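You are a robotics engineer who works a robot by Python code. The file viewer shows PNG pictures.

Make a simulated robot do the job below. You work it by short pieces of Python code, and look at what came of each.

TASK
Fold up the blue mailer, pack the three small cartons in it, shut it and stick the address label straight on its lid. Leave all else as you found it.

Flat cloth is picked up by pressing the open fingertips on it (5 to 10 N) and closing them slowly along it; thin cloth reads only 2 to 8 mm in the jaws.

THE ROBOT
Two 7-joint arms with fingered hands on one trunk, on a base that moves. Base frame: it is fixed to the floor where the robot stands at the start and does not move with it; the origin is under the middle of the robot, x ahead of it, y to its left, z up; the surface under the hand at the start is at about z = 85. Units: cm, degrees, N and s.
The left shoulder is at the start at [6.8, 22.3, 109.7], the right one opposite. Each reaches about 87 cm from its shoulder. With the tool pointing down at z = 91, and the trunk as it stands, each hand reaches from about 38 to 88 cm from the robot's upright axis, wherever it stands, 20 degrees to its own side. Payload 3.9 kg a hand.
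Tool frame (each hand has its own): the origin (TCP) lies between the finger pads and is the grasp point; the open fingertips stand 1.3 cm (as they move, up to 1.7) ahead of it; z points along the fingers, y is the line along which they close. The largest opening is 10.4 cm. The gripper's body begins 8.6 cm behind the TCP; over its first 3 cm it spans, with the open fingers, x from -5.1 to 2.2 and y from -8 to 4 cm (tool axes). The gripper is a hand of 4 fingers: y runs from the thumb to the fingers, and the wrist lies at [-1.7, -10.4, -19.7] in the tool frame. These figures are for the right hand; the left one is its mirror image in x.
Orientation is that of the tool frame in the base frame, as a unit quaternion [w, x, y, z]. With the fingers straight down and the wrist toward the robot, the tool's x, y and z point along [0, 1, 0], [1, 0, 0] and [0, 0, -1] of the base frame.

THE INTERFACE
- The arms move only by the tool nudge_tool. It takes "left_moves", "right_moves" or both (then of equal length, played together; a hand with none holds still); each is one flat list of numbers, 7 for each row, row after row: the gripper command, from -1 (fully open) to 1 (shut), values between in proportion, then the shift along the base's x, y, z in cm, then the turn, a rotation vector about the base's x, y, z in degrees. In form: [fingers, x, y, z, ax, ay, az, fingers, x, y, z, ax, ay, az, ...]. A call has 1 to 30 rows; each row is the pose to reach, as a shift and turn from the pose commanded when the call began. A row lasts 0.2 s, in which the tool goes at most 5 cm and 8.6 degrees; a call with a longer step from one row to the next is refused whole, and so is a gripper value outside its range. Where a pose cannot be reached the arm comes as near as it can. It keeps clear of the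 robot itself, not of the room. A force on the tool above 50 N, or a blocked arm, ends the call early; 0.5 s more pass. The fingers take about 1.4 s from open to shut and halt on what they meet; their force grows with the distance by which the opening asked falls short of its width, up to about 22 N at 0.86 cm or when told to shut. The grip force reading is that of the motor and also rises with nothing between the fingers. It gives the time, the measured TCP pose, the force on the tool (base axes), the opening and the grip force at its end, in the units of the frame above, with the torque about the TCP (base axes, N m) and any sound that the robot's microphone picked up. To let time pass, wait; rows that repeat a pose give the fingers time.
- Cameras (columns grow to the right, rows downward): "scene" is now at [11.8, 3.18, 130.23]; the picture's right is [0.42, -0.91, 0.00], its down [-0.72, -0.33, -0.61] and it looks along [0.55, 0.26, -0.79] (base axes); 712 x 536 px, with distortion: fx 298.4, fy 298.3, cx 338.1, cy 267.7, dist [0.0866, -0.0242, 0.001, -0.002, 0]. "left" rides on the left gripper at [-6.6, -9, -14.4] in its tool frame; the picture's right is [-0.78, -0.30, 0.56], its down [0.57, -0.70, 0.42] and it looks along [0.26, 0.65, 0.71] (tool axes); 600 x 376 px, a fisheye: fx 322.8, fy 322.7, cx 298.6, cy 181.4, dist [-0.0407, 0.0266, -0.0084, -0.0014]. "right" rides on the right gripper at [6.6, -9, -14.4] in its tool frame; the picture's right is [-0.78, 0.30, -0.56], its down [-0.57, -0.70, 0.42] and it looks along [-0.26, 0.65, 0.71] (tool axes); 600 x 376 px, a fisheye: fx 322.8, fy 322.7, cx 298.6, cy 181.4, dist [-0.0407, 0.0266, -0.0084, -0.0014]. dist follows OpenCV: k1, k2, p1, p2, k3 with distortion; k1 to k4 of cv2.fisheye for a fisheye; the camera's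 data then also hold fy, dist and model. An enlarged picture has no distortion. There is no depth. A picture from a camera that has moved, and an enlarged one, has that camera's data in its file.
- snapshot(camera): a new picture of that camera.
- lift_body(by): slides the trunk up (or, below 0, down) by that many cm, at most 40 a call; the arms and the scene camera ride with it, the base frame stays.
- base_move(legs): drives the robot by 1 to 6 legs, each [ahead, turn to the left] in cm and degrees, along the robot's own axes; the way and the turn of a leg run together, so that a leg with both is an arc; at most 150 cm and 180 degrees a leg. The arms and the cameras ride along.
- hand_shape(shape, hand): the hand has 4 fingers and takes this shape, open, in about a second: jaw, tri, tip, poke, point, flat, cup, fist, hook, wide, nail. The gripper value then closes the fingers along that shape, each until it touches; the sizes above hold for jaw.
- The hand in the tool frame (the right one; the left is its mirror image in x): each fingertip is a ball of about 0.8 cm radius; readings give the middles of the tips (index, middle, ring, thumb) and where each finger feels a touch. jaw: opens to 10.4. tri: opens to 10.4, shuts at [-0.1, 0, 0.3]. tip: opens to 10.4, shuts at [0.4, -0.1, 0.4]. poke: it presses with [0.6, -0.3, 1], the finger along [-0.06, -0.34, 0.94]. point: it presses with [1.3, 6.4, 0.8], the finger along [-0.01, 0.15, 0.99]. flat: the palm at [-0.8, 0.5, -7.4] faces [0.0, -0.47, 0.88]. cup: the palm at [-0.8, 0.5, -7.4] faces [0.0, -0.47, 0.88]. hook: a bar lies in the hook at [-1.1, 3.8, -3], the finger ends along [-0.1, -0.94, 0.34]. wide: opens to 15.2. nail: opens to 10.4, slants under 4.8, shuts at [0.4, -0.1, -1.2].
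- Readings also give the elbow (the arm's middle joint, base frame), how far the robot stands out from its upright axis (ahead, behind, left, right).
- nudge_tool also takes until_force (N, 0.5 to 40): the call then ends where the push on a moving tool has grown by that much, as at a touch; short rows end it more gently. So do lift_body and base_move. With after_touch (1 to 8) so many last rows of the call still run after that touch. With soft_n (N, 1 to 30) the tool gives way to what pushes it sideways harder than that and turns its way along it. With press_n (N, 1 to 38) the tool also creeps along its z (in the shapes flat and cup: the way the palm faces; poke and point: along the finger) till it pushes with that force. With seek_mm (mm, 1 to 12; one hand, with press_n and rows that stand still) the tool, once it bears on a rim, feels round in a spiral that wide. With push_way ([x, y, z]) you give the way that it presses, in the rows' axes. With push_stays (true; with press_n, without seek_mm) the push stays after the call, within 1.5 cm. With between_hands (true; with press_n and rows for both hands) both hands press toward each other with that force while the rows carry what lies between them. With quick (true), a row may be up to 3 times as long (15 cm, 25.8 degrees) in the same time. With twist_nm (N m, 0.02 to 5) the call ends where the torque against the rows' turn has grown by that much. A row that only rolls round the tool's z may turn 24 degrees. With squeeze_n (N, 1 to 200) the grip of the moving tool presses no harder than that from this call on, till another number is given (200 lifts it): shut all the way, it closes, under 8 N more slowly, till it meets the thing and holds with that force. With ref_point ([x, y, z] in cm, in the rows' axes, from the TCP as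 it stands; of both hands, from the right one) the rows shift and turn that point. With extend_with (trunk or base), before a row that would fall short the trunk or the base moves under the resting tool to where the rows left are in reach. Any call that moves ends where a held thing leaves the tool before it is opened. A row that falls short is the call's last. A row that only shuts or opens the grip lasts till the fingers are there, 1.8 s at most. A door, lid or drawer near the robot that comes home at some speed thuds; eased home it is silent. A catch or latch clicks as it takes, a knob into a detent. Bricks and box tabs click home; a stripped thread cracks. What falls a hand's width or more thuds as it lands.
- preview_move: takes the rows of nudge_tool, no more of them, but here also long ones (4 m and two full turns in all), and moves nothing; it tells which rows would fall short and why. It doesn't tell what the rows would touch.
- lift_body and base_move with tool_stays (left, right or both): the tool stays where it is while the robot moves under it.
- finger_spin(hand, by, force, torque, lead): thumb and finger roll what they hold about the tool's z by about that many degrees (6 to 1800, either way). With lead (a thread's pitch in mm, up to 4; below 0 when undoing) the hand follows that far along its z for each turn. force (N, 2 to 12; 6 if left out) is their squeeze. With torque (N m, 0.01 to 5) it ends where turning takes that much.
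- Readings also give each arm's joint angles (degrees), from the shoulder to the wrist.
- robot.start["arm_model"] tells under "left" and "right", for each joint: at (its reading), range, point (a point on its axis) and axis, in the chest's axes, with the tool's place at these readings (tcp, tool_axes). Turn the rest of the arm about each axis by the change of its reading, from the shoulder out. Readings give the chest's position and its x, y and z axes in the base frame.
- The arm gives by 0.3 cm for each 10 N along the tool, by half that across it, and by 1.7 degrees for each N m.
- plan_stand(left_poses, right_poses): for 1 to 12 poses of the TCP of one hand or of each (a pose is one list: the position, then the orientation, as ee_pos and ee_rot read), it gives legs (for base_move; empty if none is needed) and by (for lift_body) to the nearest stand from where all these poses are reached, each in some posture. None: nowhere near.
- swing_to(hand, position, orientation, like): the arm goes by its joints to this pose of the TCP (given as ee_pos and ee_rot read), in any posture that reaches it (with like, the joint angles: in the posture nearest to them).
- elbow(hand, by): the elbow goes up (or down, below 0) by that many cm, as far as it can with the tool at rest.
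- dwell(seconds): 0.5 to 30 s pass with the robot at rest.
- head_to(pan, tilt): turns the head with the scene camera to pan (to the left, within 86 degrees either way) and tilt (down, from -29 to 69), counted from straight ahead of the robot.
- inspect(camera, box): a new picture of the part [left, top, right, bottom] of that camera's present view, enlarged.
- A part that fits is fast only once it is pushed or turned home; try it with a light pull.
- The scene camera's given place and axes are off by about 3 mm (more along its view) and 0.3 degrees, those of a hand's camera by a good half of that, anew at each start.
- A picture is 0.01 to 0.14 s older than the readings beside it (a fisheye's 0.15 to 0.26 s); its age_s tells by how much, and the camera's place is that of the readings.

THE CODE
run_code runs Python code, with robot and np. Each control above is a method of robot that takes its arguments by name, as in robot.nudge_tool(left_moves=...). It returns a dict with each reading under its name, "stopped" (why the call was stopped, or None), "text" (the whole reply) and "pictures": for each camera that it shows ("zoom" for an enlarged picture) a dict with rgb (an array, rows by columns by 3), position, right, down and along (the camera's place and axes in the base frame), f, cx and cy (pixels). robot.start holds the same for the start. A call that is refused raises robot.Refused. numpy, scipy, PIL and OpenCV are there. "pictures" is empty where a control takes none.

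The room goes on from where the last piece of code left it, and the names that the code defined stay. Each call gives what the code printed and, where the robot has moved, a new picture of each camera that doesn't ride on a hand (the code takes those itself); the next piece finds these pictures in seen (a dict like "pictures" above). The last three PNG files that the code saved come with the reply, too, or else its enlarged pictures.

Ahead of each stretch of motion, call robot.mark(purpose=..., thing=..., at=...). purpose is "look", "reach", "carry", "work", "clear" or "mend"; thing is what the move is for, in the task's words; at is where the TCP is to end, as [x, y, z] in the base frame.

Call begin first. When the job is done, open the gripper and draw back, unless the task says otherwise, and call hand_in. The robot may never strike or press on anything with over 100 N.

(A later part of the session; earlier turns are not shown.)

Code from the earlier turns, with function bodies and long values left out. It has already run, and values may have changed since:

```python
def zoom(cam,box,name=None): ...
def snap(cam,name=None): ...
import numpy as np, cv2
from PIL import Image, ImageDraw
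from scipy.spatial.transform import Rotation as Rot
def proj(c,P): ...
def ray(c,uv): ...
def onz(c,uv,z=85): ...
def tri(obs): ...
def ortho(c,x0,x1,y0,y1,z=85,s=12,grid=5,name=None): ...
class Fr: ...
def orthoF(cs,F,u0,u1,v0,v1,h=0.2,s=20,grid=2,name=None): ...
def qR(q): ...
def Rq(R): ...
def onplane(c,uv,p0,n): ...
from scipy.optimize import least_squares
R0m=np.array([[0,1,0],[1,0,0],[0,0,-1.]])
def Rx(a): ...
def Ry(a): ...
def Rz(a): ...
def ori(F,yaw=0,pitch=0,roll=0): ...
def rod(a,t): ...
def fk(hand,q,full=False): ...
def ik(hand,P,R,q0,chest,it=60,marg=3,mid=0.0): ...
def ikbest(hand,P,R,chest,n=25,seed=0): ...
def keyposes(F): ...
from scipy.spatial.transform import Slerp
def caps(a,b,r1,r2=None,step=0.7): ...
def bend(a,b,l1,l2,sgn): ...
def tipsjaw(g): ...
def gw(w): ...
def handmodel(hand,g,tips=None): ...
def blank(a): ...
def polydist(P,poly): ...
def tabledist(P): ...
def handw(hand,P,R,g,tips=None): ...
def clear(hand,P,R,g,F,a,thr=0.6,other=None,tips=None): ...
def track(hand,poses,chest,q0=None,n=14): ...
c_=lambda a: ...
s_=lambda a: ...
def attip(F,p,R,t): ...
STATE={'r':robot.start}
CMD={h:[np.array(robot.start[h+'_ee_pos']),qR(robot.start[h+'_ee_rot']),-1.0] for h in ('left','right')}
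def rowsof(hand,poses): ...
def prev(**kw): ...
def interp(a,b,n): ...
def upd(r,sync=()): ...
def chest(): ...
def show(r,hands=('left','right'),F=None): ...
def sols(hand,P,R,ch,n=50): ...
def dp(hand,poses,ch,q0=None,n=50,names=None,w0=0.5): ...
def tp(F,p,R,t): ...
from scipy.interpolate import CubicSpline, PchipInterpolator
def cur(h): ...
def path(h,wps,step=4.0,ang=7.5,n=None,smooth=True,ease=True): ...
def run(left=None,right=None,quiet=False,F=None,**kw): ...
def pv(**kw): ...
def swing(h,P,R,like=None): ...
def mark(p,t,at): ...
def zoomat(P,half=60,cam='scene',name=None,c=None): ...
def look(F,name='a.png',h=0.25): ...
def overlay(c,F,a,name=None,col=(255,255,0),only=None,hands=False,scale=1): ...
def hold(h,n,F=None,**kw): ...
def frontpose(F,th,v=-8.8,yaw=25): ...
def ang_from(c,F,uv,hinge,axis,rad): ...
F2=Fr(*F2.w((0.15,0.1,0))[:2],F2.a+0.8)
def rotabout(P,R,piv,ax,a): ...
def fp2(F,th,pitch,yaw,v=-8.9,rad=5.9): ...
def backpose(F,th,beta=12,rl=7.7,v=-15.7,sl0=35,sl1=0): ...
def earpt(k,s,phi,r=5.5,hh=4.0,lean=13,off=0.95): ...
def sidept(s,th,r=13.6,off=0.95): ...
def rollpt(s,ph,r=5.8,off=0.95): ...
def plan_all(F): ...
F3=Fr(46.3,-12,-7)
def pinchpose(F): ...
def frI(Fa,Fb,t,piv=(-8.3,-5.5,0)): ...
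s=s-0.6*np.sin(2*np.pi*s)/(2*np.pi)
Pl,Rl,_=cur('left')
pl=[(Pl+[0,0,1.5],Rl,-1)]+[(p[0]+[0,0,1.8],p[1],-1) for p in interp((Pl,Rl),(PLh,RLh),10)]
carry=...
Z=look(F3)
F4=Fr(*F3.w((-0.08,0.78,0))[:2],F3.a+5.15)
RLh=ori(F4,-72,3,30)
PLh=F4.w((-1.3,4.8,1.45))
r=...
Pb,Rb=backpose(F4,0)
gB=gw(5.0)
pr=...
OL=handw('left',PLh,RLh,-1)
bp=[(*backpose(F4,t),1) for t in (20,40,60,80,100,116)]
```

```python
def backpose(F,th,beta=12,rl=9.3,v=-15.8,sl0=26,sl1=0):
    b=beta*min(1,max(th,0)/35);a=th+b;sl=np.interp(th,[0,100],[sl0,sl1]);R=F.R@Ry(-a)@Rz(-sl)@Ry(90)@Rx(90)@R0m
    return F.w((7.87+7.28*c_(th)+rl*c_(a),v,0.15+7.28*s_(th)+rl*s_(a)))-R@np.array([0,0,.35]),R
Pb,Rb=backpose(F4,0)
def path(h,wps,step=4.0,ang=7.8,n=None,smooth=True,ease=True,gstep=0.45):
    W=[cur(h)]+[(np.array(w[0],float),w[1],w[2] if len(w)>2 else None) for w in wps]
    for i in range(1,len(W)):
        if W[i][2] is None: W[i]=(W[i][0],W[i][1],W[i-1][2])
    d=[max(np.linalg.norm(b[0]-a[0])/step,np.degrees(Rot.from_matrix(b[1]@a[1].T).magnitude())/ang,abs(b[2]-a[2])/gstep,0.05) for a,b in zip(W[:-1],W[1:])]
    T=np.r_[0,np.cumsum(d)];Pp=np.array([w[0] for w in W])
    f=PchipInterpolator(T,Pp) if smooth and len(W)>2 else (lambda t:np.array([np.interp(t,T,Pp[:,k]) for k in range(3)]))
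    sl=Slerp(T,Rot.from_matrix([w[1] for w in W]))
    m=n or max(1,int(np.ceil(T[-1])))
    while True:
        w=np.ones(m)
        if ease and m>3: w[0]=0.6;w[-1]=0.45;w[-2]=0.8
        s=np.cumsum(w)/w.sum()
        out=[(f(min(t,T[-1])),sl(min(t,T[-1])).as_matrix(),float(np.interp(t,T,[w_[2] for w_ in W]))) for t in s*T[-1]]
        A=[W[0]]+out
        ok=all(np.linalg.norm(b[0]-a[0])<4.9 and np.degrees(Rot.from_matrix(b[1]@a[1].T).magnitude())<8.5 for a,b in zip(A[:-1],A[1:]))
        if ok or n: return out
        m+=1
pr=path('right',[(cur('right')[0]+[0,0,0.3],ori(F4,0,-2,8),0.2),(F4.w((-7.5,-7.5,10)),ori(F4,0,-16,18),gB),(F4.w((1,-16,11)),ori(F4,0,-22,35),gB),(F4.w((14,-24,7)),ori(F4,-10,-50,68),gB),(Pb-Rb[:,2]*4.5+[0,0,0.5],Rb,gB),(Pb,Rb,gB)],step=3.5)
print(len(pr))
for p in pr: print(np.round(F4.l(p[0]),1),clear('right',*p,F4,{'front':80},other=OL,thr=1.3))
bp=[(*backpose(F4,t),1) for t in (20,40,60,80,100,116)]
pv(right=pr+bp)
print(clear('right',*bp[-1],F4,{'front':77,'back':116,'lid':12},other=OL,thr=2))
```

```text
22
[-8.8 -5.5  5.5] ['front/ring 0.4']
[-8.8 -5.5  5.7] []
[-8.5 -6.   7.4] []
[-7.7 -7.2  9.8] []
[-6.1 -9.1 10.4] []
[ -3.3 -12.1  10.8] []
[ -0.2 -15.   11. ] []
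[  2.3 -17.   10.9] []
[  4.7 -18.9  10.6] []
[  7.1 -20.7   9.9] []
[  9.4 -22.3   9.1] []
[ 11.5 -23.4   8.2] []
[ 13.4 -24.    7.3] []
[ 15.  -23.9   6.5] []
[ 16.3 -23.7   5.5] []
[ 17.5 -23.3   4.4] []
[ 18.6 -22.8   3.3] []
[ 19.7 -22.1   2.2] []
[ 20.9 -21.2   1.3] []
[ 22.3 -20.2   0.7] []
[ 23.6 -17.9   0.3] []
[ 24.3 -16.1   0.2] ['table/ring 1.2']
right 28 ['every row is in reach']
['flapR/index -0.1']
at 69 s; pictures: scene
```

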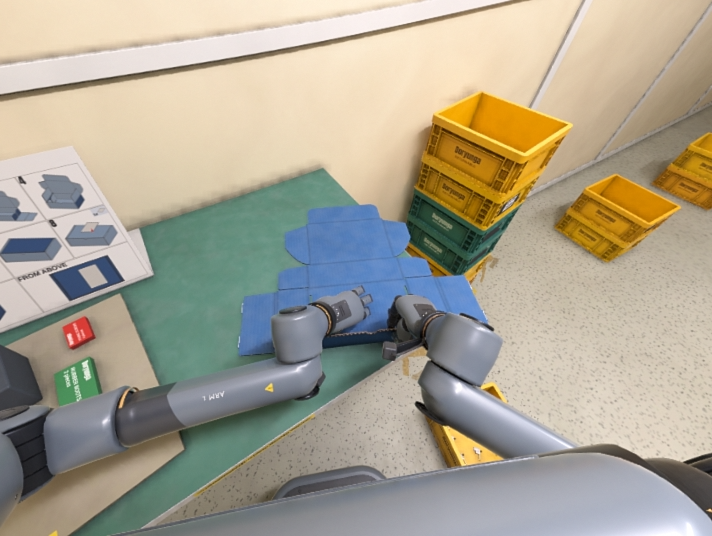

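```python
mark('reach','blue mailer lid',Pb)
r=run(right=pr,F=F4)
S=snap('scene');z=zoomat(F4.w((14,-10,0)),90,c=S);overlay(z,F4,{'front':77},'a.png');c=snap('right');overlay(c,F4,{'front':77},'b.png',scale=1.5);
```

```text
t 74.3 stopped None {}
left pos [45.29, -6.61, 86.46] [-1.17  4.57  1.46] err [ 0.18 -0.19  0.19] aerr 0.4 F [-0.5, 1.1, 16.6] w 9.13 gf 0.0 q [30, 35, -76, 114, -3, -50, 15] {'left_touch': [[-1.73, 6.22, 0.92], None, None, [-0.41, -6.23, 0.65]]}
right pos [70.13, -27.99, 85.27] [ 24.34 -16.     0.27] err [0.05 0.12 0.12] aerr 0.3 F [0.9, -1.2, -0.5] w 4.91 gf 0.1 q [44, 21, 21, 33, 59, -77, 88] {'right_touch': [None, None, [-3.65, 3.16, 0.97], None]}
at 75 s; pictures: scene, a.png, b.png
```

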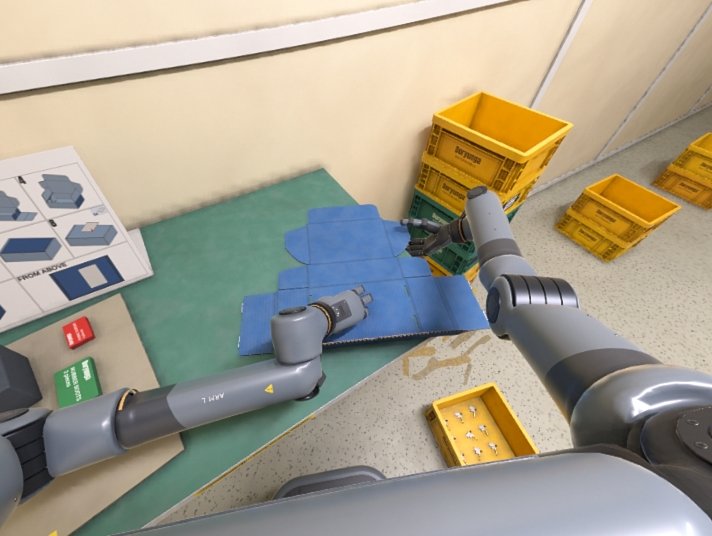

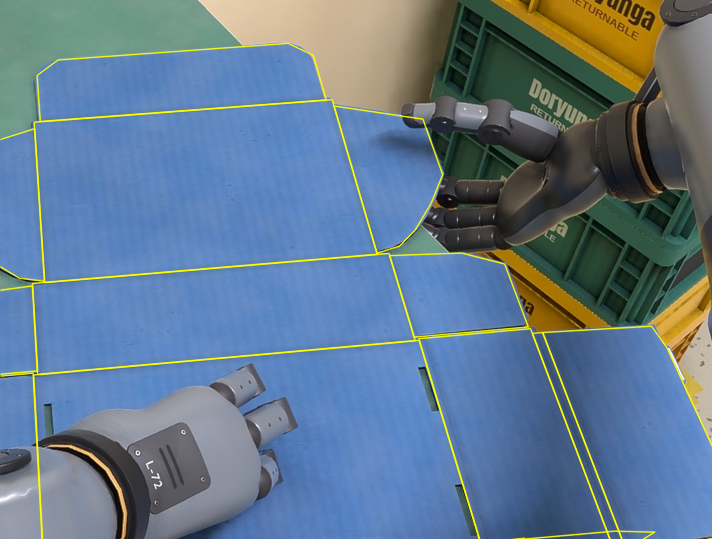

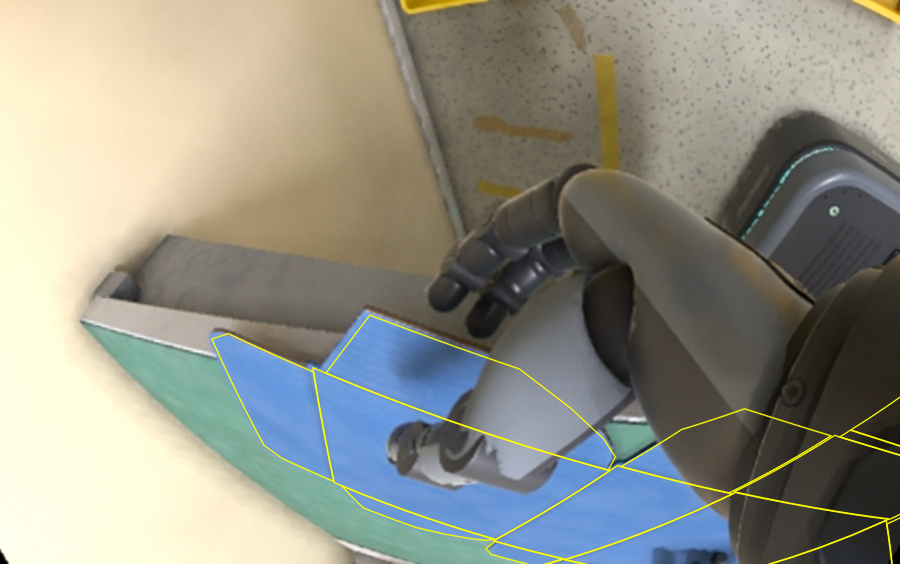

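```python
def backpose(F,th,beta=12,rl=9.4,v=-16.1,sl0=24,sl1=0):
    b=beta*min(1,max(th,0)/35);a=th+b;sl=np.interp(th,[0,100],[sl0,sl1]);R=F.R@Ry(-a)@Rz(-sl)@Ry(90)@Rx(90)@R0m
    return F.w((7.87+7.28*c_(th)+rl*c_(a),v,0.15+7.28*s_(th)+rl*s_(a)))-R@np.array([0,0,.35]),R
Pb,Rb=backpose(F4,0)
mark('work','blue mailer back wall',backpose(F4,116)[0])
r=run(right=[(Pb,Rb,0.3),(Pb,Rb,1)],squeeze_n=8,F=F4)
r=run(right=[(*backpose(F4,t),1) for t in (2,6,11,16,21,26,31,36,42,48)],F=F4)
S=snap('scene');z=zoomat(F4.w((10,-4,6)),110,c=S);overlay(z,F4,{'front':77,'back':48,'lid':12},'a.png');
```

```text
t 79.3 stopped None {}
left pos [45.29, -6.64, 86.47] [-1.17  4.54  1.47] err [ 0.18 -0.22  0.2 ] aerr 0.4 F [0.0, 1.4, 15.8] w 9.14 gf 0.3 q [30, 35, -76, 114, -3, -50, 15] {'left_touch': [[-1.74, 6.09, 1.0], None, None, [-0.44, -6.23, 0.73]]}
right pos [70.09, -28.41, 85.41] [ 24.32 -16.42   0.41] err [-0.09  0.01  0.26] aerr 0.4 F [-0.3, 0.1, -0.6] w 0.0 gf 7.4 q [52, 29, -10, 15, 90, -72, 80] {'right_touch': [[0.61, -0.13, 0.4], [-1.11, -0.16, 0.4], None, [-0.09, -0.35, 0.32]]}
t 81.8 stopped None {}
left pos [45.31, -6.63, 86.48] [-1.15  4.55  1.48] err [ 0.2  -0.21  0.21] aerr 0.4 F [0.0, 1.3, 17.1] w 9.09 gf 0.1 q [30, 35, -76, 114, -3, -50, 15] {'left_touch': [[-1.65, 6.06, 1.06], None, None, [-0.38, -6.18, 0.68]]}
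right pos [63.22, -28.36, 98.74] [ 17.45 -16.59  13.74] err [ 0.04 -0.15  0.1 ] aerr 0.6 F [-0.5, 2.4, -5.2] w 0.0 gf 7.7 q [14, 30, 12, 78, 101, -64, 46] {'right_touch': [[0.67, -0.07, 0.49], [-1.14, -0.13, 0.41], None, [0.0, -0.55, 0.16]]}
at 82 s; pictures: scene, a.png
```

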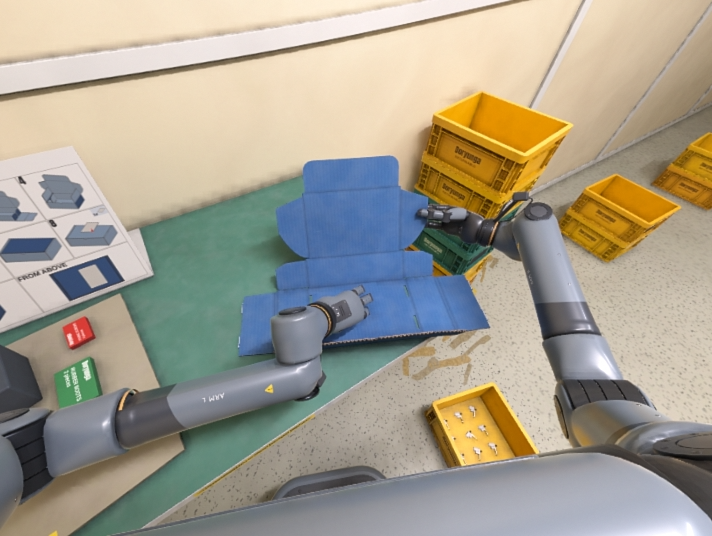

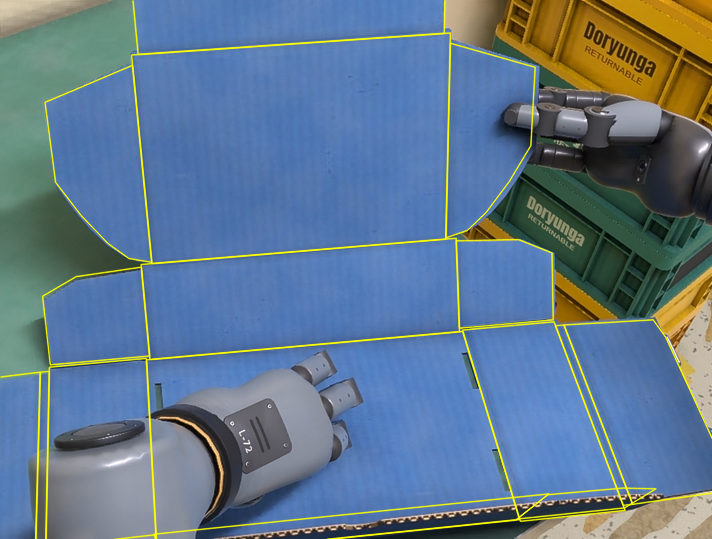

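```python
r=run(right=[(*backpose(F4,t,rl=9.15,v=-16.0),1) for t in (55,62,69,76,83,90,97,104,110,115)],F=F4)
S=snap('scene');z=zoomat(F4.w((3,-4,10)),130,c=S);overlay(z,F4,{'front':77,'back':115,'lid':12},'a.png');c=snap('right');overlay(c,F4,{'front':77,'back':115,'lid':12},'b.png',scale=1.5);
```

```text
t 86.3 stopped None {}
left pos [45.32, -6.63, 86.48] [-1.14  4.55  1.48] err [ 0.21 -0.21  0.21] aerr 0.4 F [0.9, 0.4, 16.5] w 9.09 gf 0.1 q [30, 35, -76, 114, -3, -50, 15] {'left_touch': [[-1.67, 6.02, 0.96], None, None, [-0.38, -6.2, 0.73]]}
right pos [45.13, -27.74, 99.12] [ -0.65 -16.55  14.12] err [ 0.06 -0.21  0.06] aerr 0.5 F [-0.2, -2.4, 2.1] w 0.0 gf 8.3 q [-4, 11, 33, 92, 123, -88, -27] {'right_touch': [[0.65, -0.06, 0.52], [-1.1, -0.12, 0.41], [-2.91, -0.3, -0.02], [0.1, -0.61, 0.16]]}
at 87 s; pictures: scene, a.png, b.png
```

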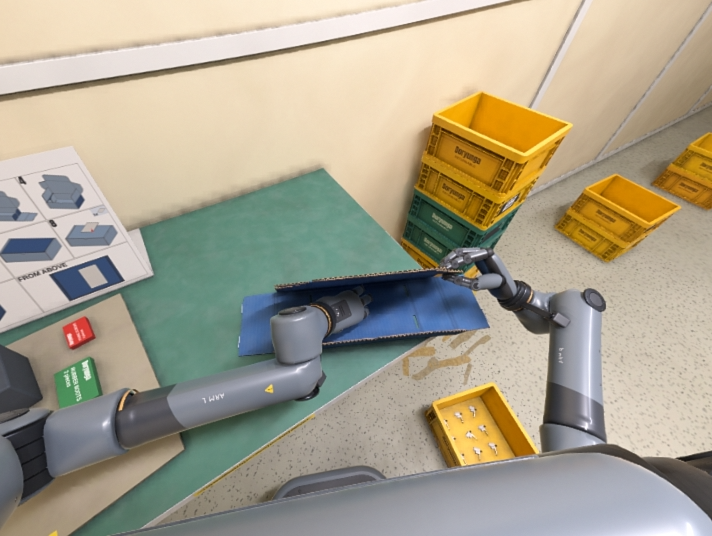

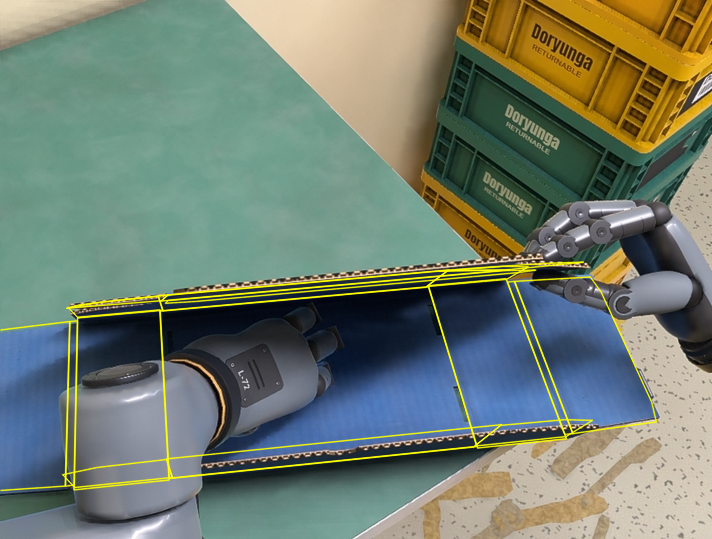

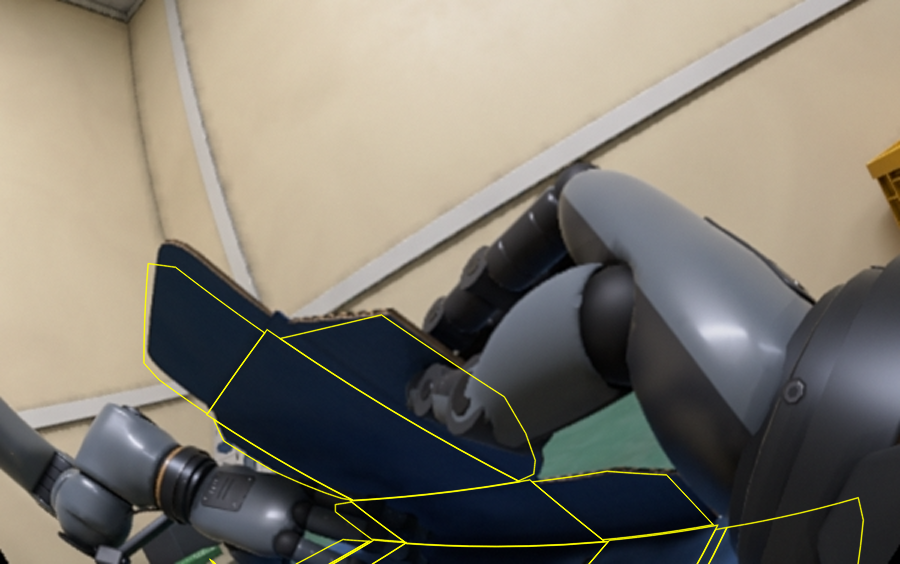

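```python
print('front',ang_from(z,F4,(250,461),None,'front',7.3),ang_from(z,F4,(430,443),None,'front',7.3))
def backp2(F,th,b,rl=9.15,v=-16.0):
    a=th+b;R=F.R@Ry(-a)@Ry(90)@Rx(90)@R0m
    return F.w((7.87+7.28*c_(th)+rl*c_(a),v,0.15+7.28*s_(th)+rl*s_(a)))-R@np.array([0,0,.35]),R
seq=[(*backp2(F4,t,b),1) for t,b in ((111,11),(105,9),(99,7),(93,5),(87,3),(81,1),(77,0))]
Pe,Re,_=seq[-1]
mark('work','blue mailer back wall',Pe)
r=run(right=seq+[(Pe,Re,0.6),(Pe-Re[:,2]*0.5,Re,gB)],F=F4)
S=snap('scene');z=zoomat(F4.w((3,-4,10)),130,c=S);overlay(z,F4,{'front':72,'back':75,'lid':0},'a.png');c=snap('right');overlay(c,F4,{'front':72,'back':75,'lid':0},'b.png',scale=1.5);
```

```text
front (np.float64(0.6403487309225765), np.float64(71.0), np.float64(6.200000000000372)) (np.float64(0.5109413699299117), np.float64(71.0), np.float64(-6.59999999999981))
t 89.9 stopped None {}
left pos [45.31, -6.6, 86.47] [-1.15  4.58  1.47] err [ 0.2  -0.18  0.2 ] aerr 0.4 F [0.2, 0.9, 17.3] w 9.07 gf 0.1 q [30, 35, -76, 114, -3, -50, 15] {'left_touch': [[-1.77, 6.02, 0.97], None, None, [-0.39, -6.26, 0.64]]}
right pos [57.57, -28.56, 101.27] [ 11.81 -16.97  16.27] err [ 0.24 -0.13  0.11] aerr 0.1 F [-0.4, 0.2, 0.1] w 4.56 gf 0.0 q [5, 31, 16, 92, 103, -67, 30] {}
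at 90 s; pictures: scene, a.png, b.png
```

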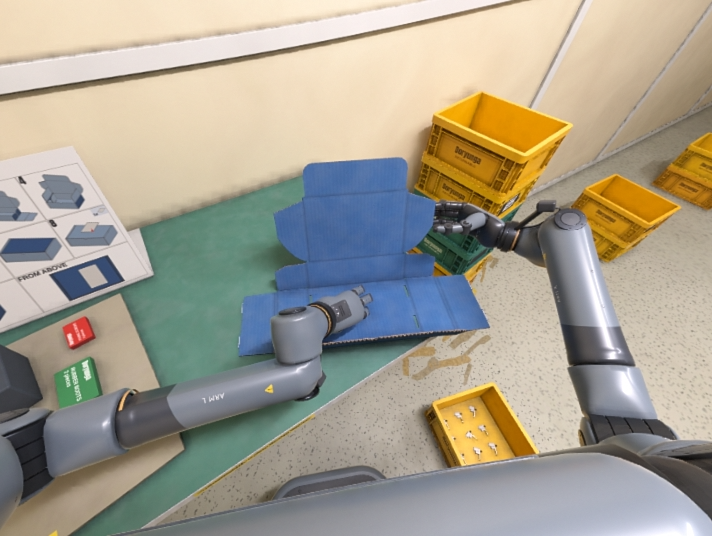

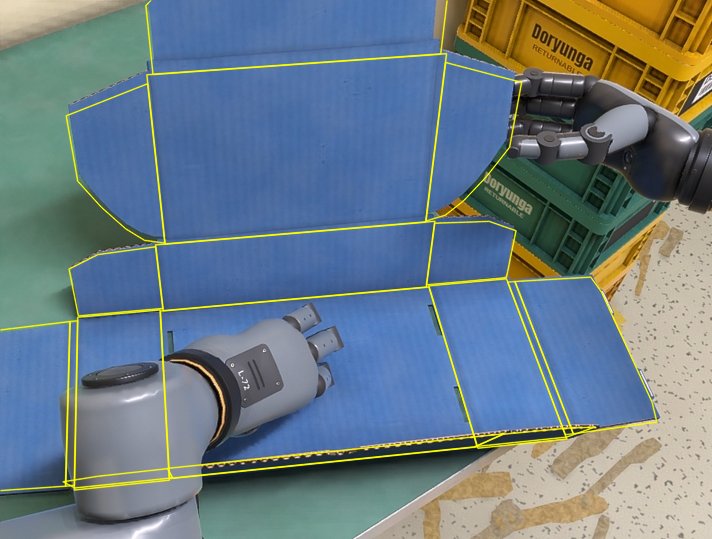

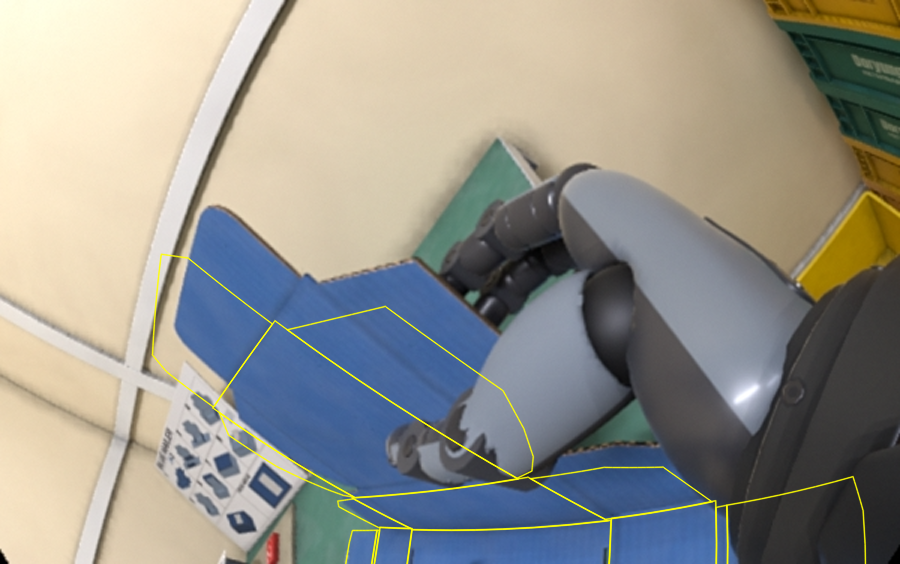

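```python
def fitang(obs,F,a,keys,verbose=True):
    """obs: (cam,uv,panel,vertex)"""
    def res(x):
        aa=dict(a);aa.update(dict(zip(keys,x)));bl=blank(aa)
        return np.concatenate([proj(c,F.w(bl[n][i]))[0]-uv for c,uv,n,i in obs])
    o=least_squares(res,[a.get(k,0.)+0.01 for k in keys],diff_step=1e-3)
    if verbose: print(dict(zip(keys,np.round(o.x,1))),np.round(o.fun,1))
    return dict(a,**dict(zip(keys,o.x)))
c=snap('right');S=snap('scene');z=zoomat(F4.w((3,-4,10)),130,c=S)
A={'front':71,'back':69,'lid':0}
overlay(z,F4,A,'a.png',scale=1.5);overlay(c,F4,A,'b.png',scale=1.5);c2=snap('left');overlay(c2,F4,A,'c.png',scale=1.5);
r=robot.snapshot(camera='scene');print(r['clock'],r.get('right_touch'))
```

```text
Traceback (most recent call last):
  File "code44", line 13, in <module>
    r=robot.snapshot(camera='scene');print(r['clock'],r.get('right_touch'))
                                           ~^^^^^^^^^
KeyError: 'clock'
at 93 s; pictures: a.png, b.png, c.png
```

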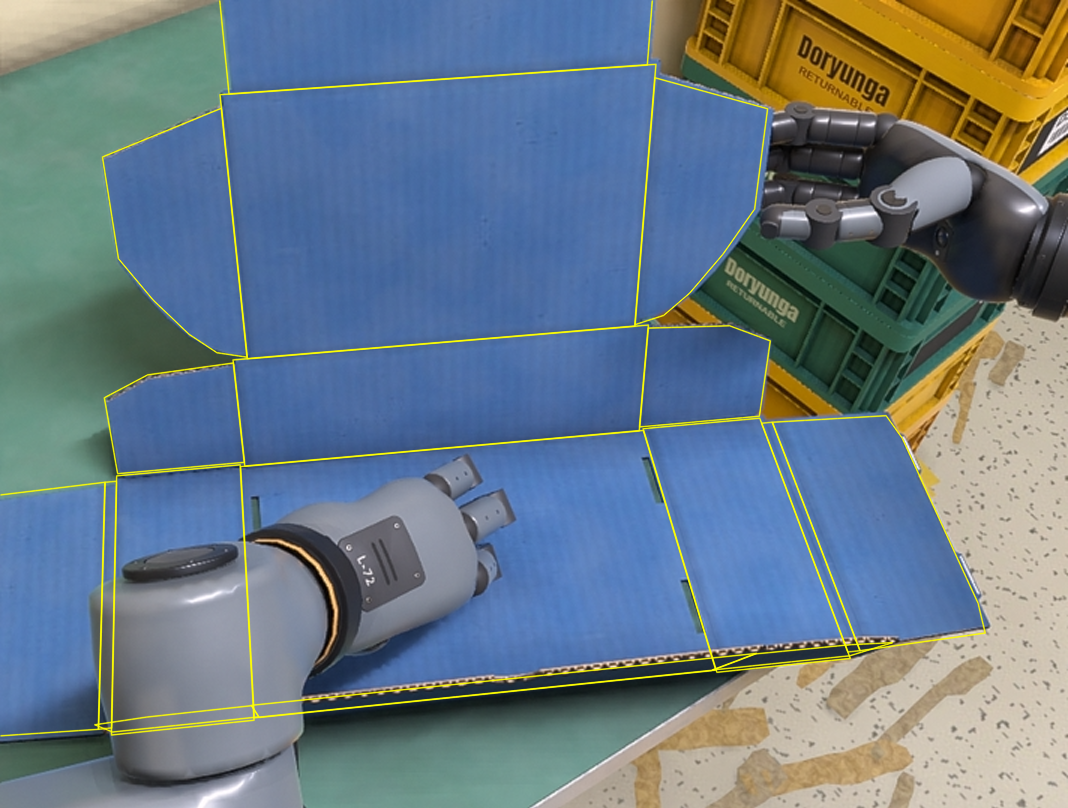

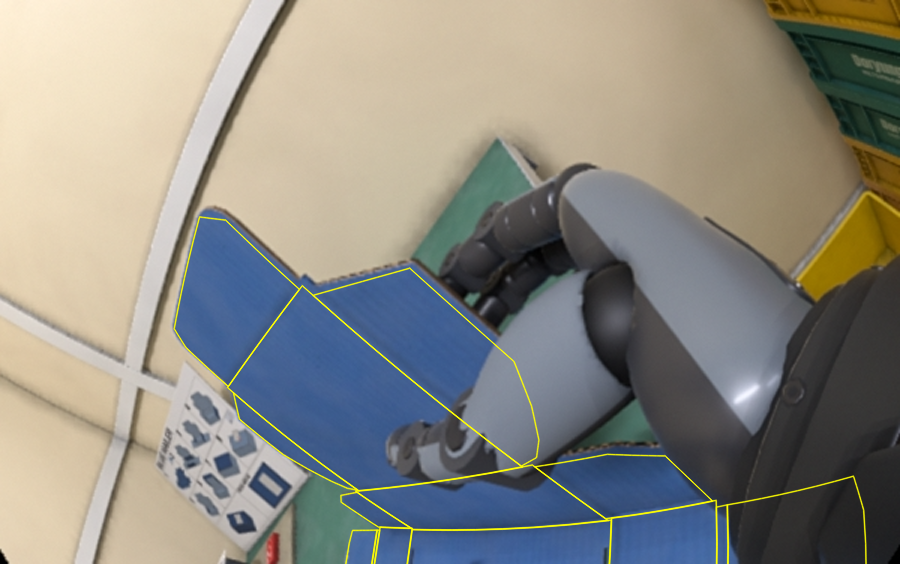

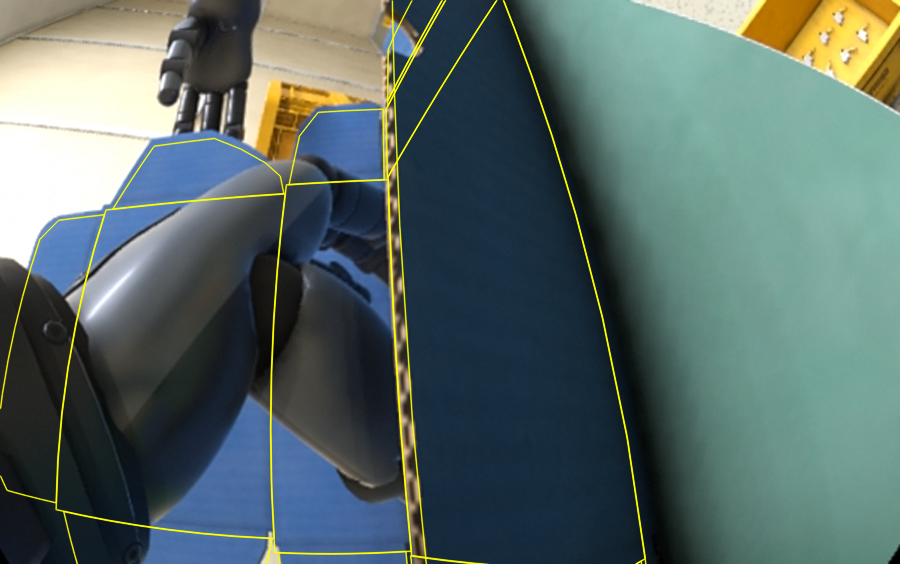

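```python
A={'front':72,'back':70,'lid':0}
def tipof(g,i): return tipsjaw(g)[i]
Re=ori(F4,0,0,42)
def earB(F,phi,s=-1,g=gB,R=None,r=5.4,hh=4.3):
    t=tipof(g,0)*[-s,1,1];return attip(F,earpt(1,s,phi,r=r,hh=hh,lean=18),R,t),R,g
gC=gw(0.5)
def earF(F,phi,s=-1,g=gC,R=None,r=5.4,hh=4.0):
    t=tipof(g,0)*[-s,1,1];return attip(F,earpt(-1,s,phi,r=r,hh=hh,lean=17,off=1.15),R,t),R,g
e0=earB(F4,-12,R=ori(F4,0,0,50))
p1=path('right',[(cur('right')[0]+F4.d((0,-3.5,-0.5)),ori(F4,0,3,82),gB),(e0[0]+F4.d((0.3,-3.5,2.5)),ori(F4,0,0,55),gB),e0],step=3)
phis=np.arange(0,113,14)
p2=[earB(F4,p,R=ori(F4,0,0,np.interp(p,[0,112],[50,38]))) for p in phis]
upd(STATE['r'],('left',));OL=handw('left',*cur('left'))
for p in p1: print(np.round(F4.l(p[0]),1),clear('right',*p,F4,A,other=OL,thr=0.8))
for ph,p in zip(phis,p2): print(ph,np.round(F4.l(p[0]),1),clear('right',*p,F4,dict(A,earBR=ph),other=OL,thr=0.8))
A2=dict(A,earBR=72)
f0=earF(F4,-12,R=ori(F4,10,18,42))
sv=CMD['right'];CMD['right']=list(p2[-1])
p3=path('right',[(p2[-1][0]+F4.d((-0.5,-5,1)),ori(F4,0,2,42),gB),(F4.w((-6,-21.5,6.5)),ori(F4,5,10,42),0.7),(f0[0]+F4.d((-0.5,-2.5,1)),f0[1],gC),f0],step=3)
CMD['right']=sv
p4=[earF(F4,p,R=ori(F4,np.interp(p,[0,112],[10,25]),np.interp(p,[0,112],[18,10]),np.interp(p,[0,112],[42,32]))) for p in phis]
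for p in p3: print(np.round(F4.l(p[0]),1),clear('right',*p,F4,A2,other=OL,thr=0.8))
for ph,p in zip(phis,p4): print(ph,np.round(F4.l(p[0]),1),clear('right',*p,F4,dict(A2,earFR=ph),other=OL,thr=0.8))
pv(right=p1+p2+p3+p4)
```

```text
[ 11.6 -18.1  16.1] ['flapR/index 0.2']
[ 11.6 -19.8  15.9] []
[ 11.4 -20.6  15.1] []
[ 10.3 -21.   12.2] []
[  8.9 -21.3   8.4] []
[  8.2 -21.4   5.3] []
[  8.  -19.5   3.8] []
[  7.9 -17.9   3.1] []
0 [  6.9 -18.2   3.4] ['earBR/indexM -0.1']
14 [  5.6 -18.3   3.8] ['earBR/index -0.1']
28 [  4.3 -18.1   4.3] ['earBR/index -0.1']
42 [  3.2 -17.5   4.7] ['earBR/index -0.1']
56 [  2.2 -16.7   5. ] ['earBR/index -0.0']
70 [  1.4 -15.6   5.3] ['earBR/index -0.0']
84 [  0.9 -14.4   5.5] ['earBR/index 0.0']
98 [  0.7 -13.1   5.6] ['earBR/index 0.1']
112 [  0.8 -11.8   5.5] ['earBR/index 0.1']
[  0.8 -13.9   6.1] ['earBR/indexM -0.9']
[  0.3 -16.9   6.5] []
[ -1.8 -19.6   6.5] []
[ -5.1 -21.3   6.5] []
[ -8.5 -21.4   6. ] []
[-12.  -20.9   4.4] ['earFR/indexM 0.6']
[-12.4 -19.6   3.3] ['earFR/indexM 0.4']
[-12.  -17.9   2.8] ['earFR/middleM -0.5']
0 [-10.9 -18.3   3.1] ['earFR/indexM -1.0']
14 [ -9.6 -18.5   3.5] ['earFR/indexM -0.9']
28 [ -8.3 -18.3   3.9] ['earFR/indexM -0.7']
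42 [ -7.1 -17.8   4.3] ['earFR/indexM -0.4']
56 [ -6.1 -17.    4.7] ['earFR/indexM -0.0']
70 [ -5.2 -16.    5. ] ['earFR/index 0.2']
84 [ -4.7 -14.8   5.2] ['earFR/index 0.2']
98 [ -4.4 -13.5   5.3] ['earFR/index 0.3']
112 [ -4.4 -12.2   5.3] ['earFR/index 0.3']
right 30 ['every row is in reach']
at 95 s; pictures: scene
```

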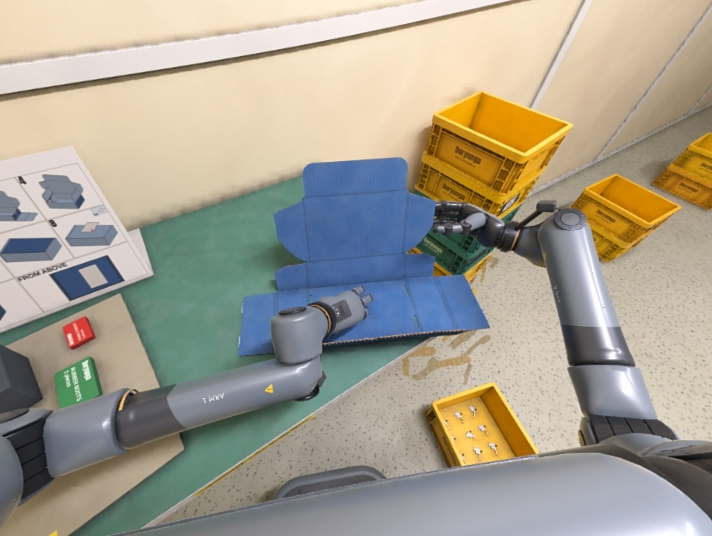

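```python
mark('reach','blue mailer back right ear',e0[0])
r=run(right=p1,quiet=True)
mark('work','blue mailer back right ear',p2[-1][0])
if not r['stopped']: r=run(right=p2,F=F4)
def view(F,A,P=(0,-6,4),half=85,hand='right',only=None):
    S=snap('scene');z=zoomat(F.w(P),half,c=S);overlay(z,F,A,'a.png',scale=1.4,only=only)
    c=snap(hand);overlay(c,F,A,'b.png',scale=1.5,only=only);return z,c
z,c=view(F4,dict(A,earBR=110))
```

```text
t 100.0 stopped None {}
left pos [45.15, -6.56, 86.73] [-1.32  4.62  1.73] err [-0.16  0.04  0.26] aerr 0.1 F [0.8, 0.9, 17.9] w 9.05 gf 0.1 q [30, 35, -76, 114, -3, -50, 15] {'left_touch': [[-1.56, 5.35, 1.2], None, None, [-0.27, -6.29, 0.91]]}
right pos [46.97, -23.11, 90.65] [  1.04 -11.87   5.65] err [ 0.19 -0.11  0.1 ] aerr 0.4 F [-0.3, 0.4, 1.1] w 4.89 gf 0.2 q [-17, 31, 0, 126, 53, -57, 25] {}
at 101 s; pictures: scene, a.png, b.png
```

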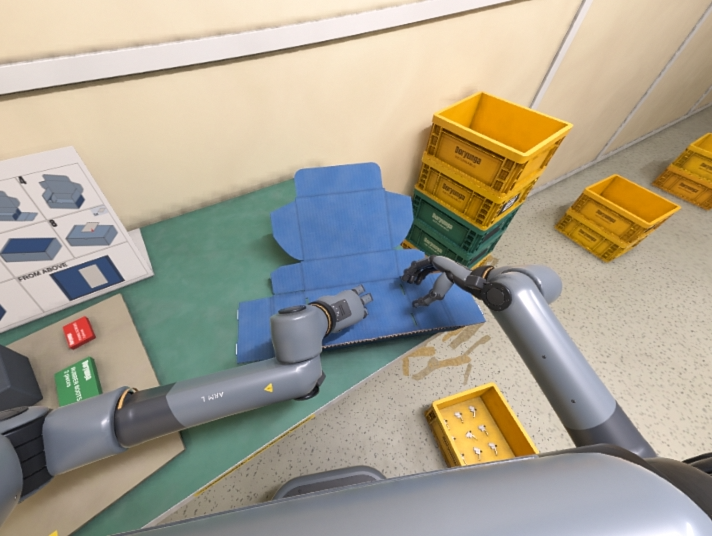

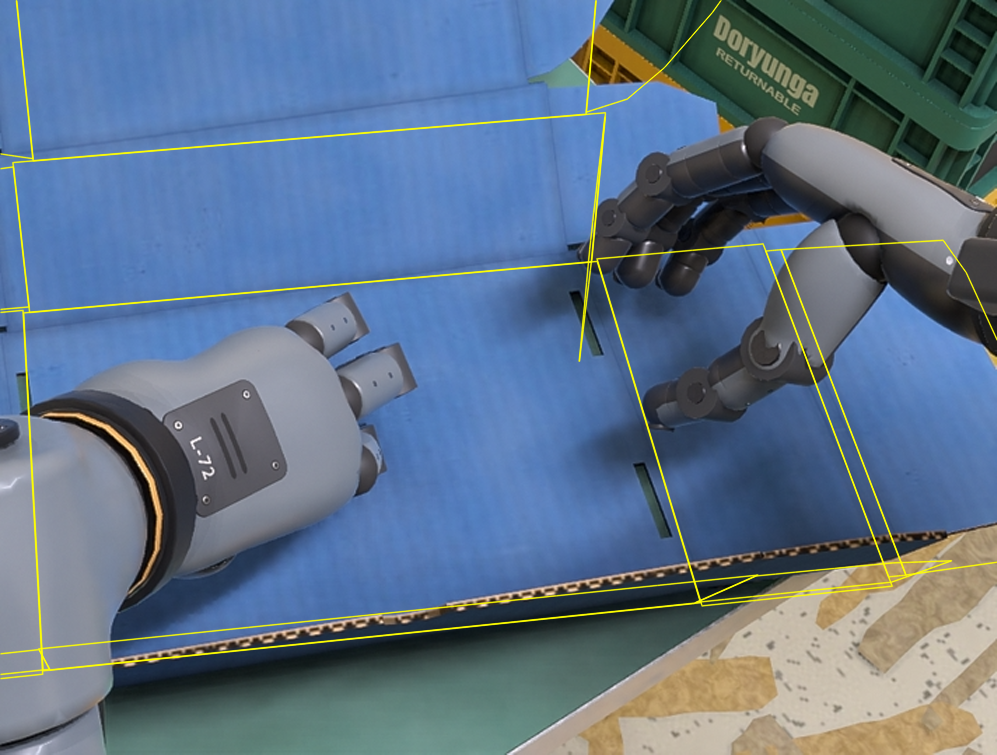

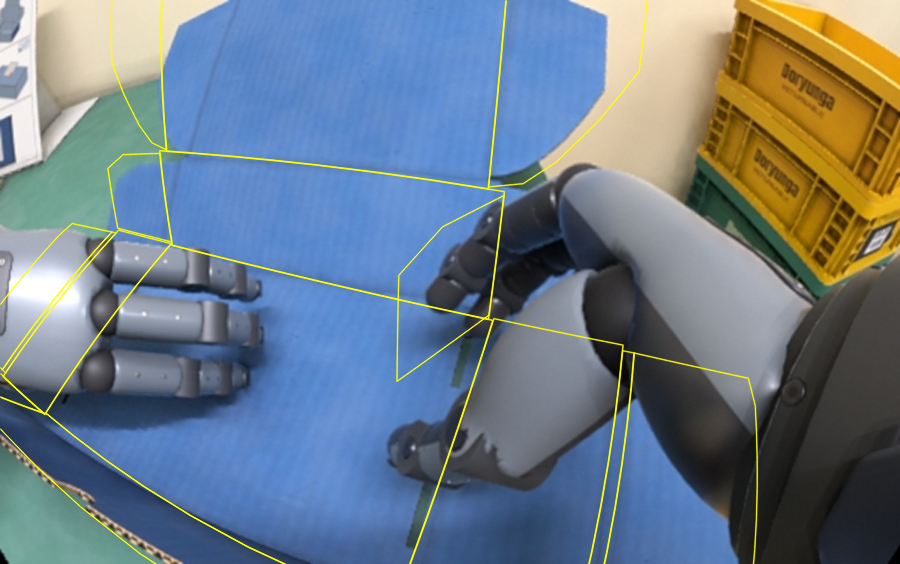

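```python
S=snap('scene');z1=zoomat(F4.w((8,0,4)),140,c=S,name='a.png');c1=snap('right');cl1=snap('left','c.png')
r=upd(robot.dwell(seconds=3));show(r)
z2=zoomat(F4.w((8,0,4)),140,c=S);c2=snap('right')
d=np.abs(z1['rgb'].astype(int)-z2['rgb']).max(2);Image.fromarray(np.clip(d*4,0,255).astype(np.uint8)).save('b.png')
```

```text
t 106.3 stopped None {}
left pos [45.37, -6.63, 86.72]  err [ 0.06 -0.03  0.25] aerr 1.1 F [1.9, -0.2, 17.0] w 9.06 gf 0.0 q [31, 35, -76, 114, -2, -51, 15] {'left_mean force': [1.73, -0.46, 17.19], 'left_touch': [[-1.61, 5.73, 1.05], None, None, [-0.47, -6.42, 0.84]]}
right pos [46.91, -23.06, 90.67]  err [ 0.13 -0.06  0.12] aerr 0.4 F [0.2, 0.5, -0.6] w 4.89 gf 0.1 q [-17, 31, 0, 126, 53, -57, 25] {'right_mean force': [0.09, 0.04, 0.0]}
at 106 s; pictures: scene, a.png, c.png, b.png
```

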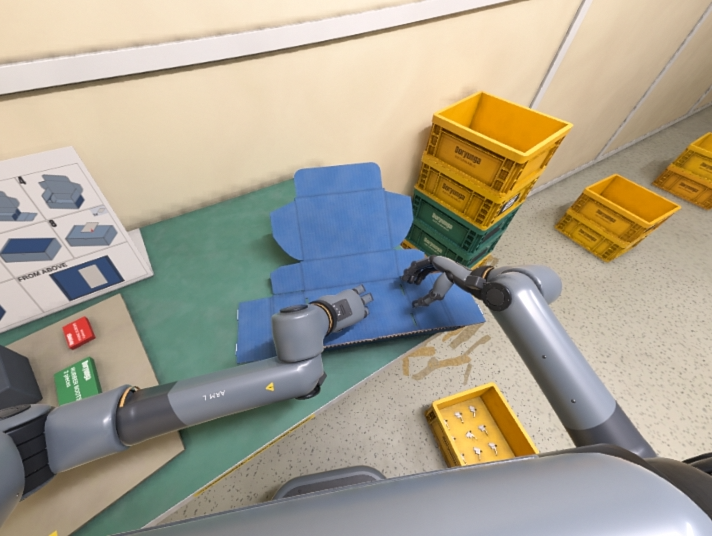

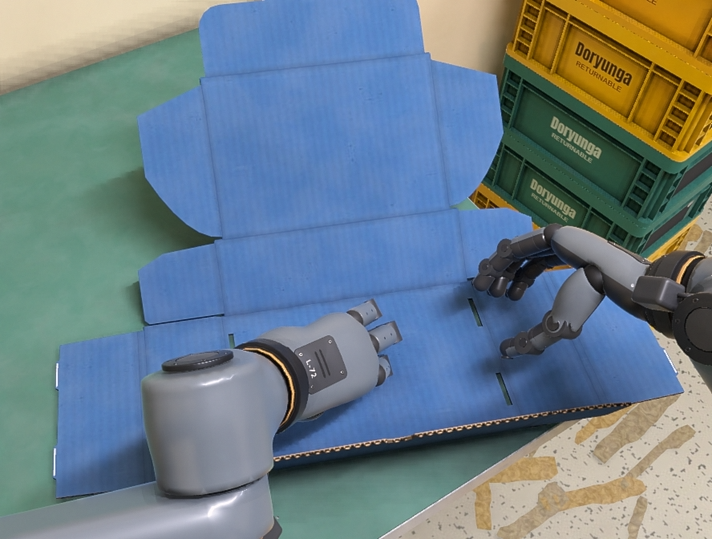

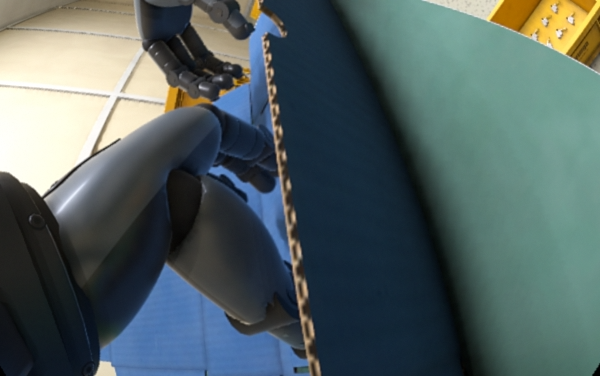

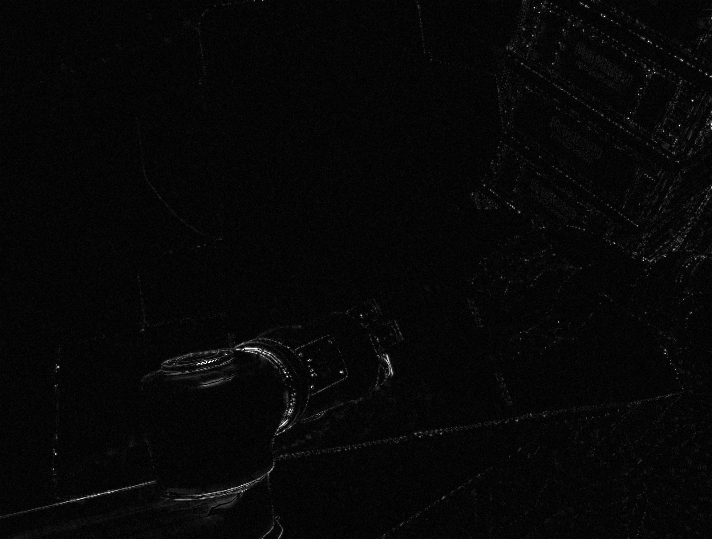

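```python
def fitall(obs,F,a,keys,pose=True):
    """obs: (cam,uv,panel,flat (u,v))"""
    def pt(bl,n,uv):
        p0=blank({})[n];p1=bl[n]
        M=np.linalg.lstsq(np.c_[p0[:,:2],np.ones(len(p0))],p1,rcond=None)[0];return np.r_[uv,1]@M
    def mk(x): return (Fr(x[0],x[1],x[2]) if pose else F),dict(a,**dict(zip(keys,x[3:])))
    def res(x):
        Fx,aa=mk(x);bl=blank(aa)
        return np.concatenate([proj(c,Fx.w(pt(bl,n,q)+[0,0,0.1]))[0]-uv for c,uv,n,q in obs])
    x0=np.r_[F.o[:2],F.a,[a.get(k,0.) for k in keys]]
    o=least_squares(lambda d:res(x0+d),np.zeros(len(x0)),diff_step=None,x_scale=1.0,jac='3-point');x=x0+o.x
    Fx,aa=mk(x);print('F',np.round(Fx.o[:2],2),round(Fx.a,2),{k:round(aa[k],1) for k in keys},'res',np.round(o.fun).astype(int).tolist())
    return Fx,aa
obs=[(z1,(58,346),'innerL',(7.35,27.25)),(z1,(56,496),'innerL',(-7.35,27.25)),(z1,(682,393),'innerR',(-7.35,-27.25)),(z1,(200,79),'lid',(30.4,11.15)),(z1,(431,53),'lid',(30.4,-11.15)),(z1,(215,240),'back',(15.15,11.95)),(z1,(457,208),'back',(15.15,-11.95)),(z1,(476,312),'floor',(4.15,-11.6)),(z1,(504,388),'floor',(-4.15,-11.6)),(z1,(137,117),'flapL',(27.6,17.4)),(z1,(497,76),'flapR',(27.6,-17.4))]
F5,A=fitall(obs,F4,{'front':72,'back':40,'lid':0},['back','lid'])
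print(F4.l(F5.o),F5.a-F4.a)
print('front',ang_from(z1,F5,(300,455),None,'front',7.3),ang_from(z1,F5,(500,421),None,'front',7.3))
overlay(z1,F5,A,'a.png',scale=1.4);overlay(c1,F5,A,'b.png',scale=1.5);overlay(cl1,F5,A,'c.png',scale=1.5);
```

```text
F [ 46.17 -10.81] 1.87 {'back': np.float64(38.3), 'lid': np.float64(4.3)} res [3, -1, 1, 2, 1, 0, 0, -1, 0, 0, -1, 1, -1, 0, -2, 1, -2, 1, 1, -1, -1, -1]
[-0.15822044  0.40557993  0.        ] 3.7224124491689285
front (np.float64(0.17959471341576602), np.float64(72.0), np.float64(7.600000000000392)) (np.float64(0.29624896568589026), np.float64(72.5), np.float64(-7.9999999999998295))
at 106 s; pictures: a.png, b.png, c.png
```

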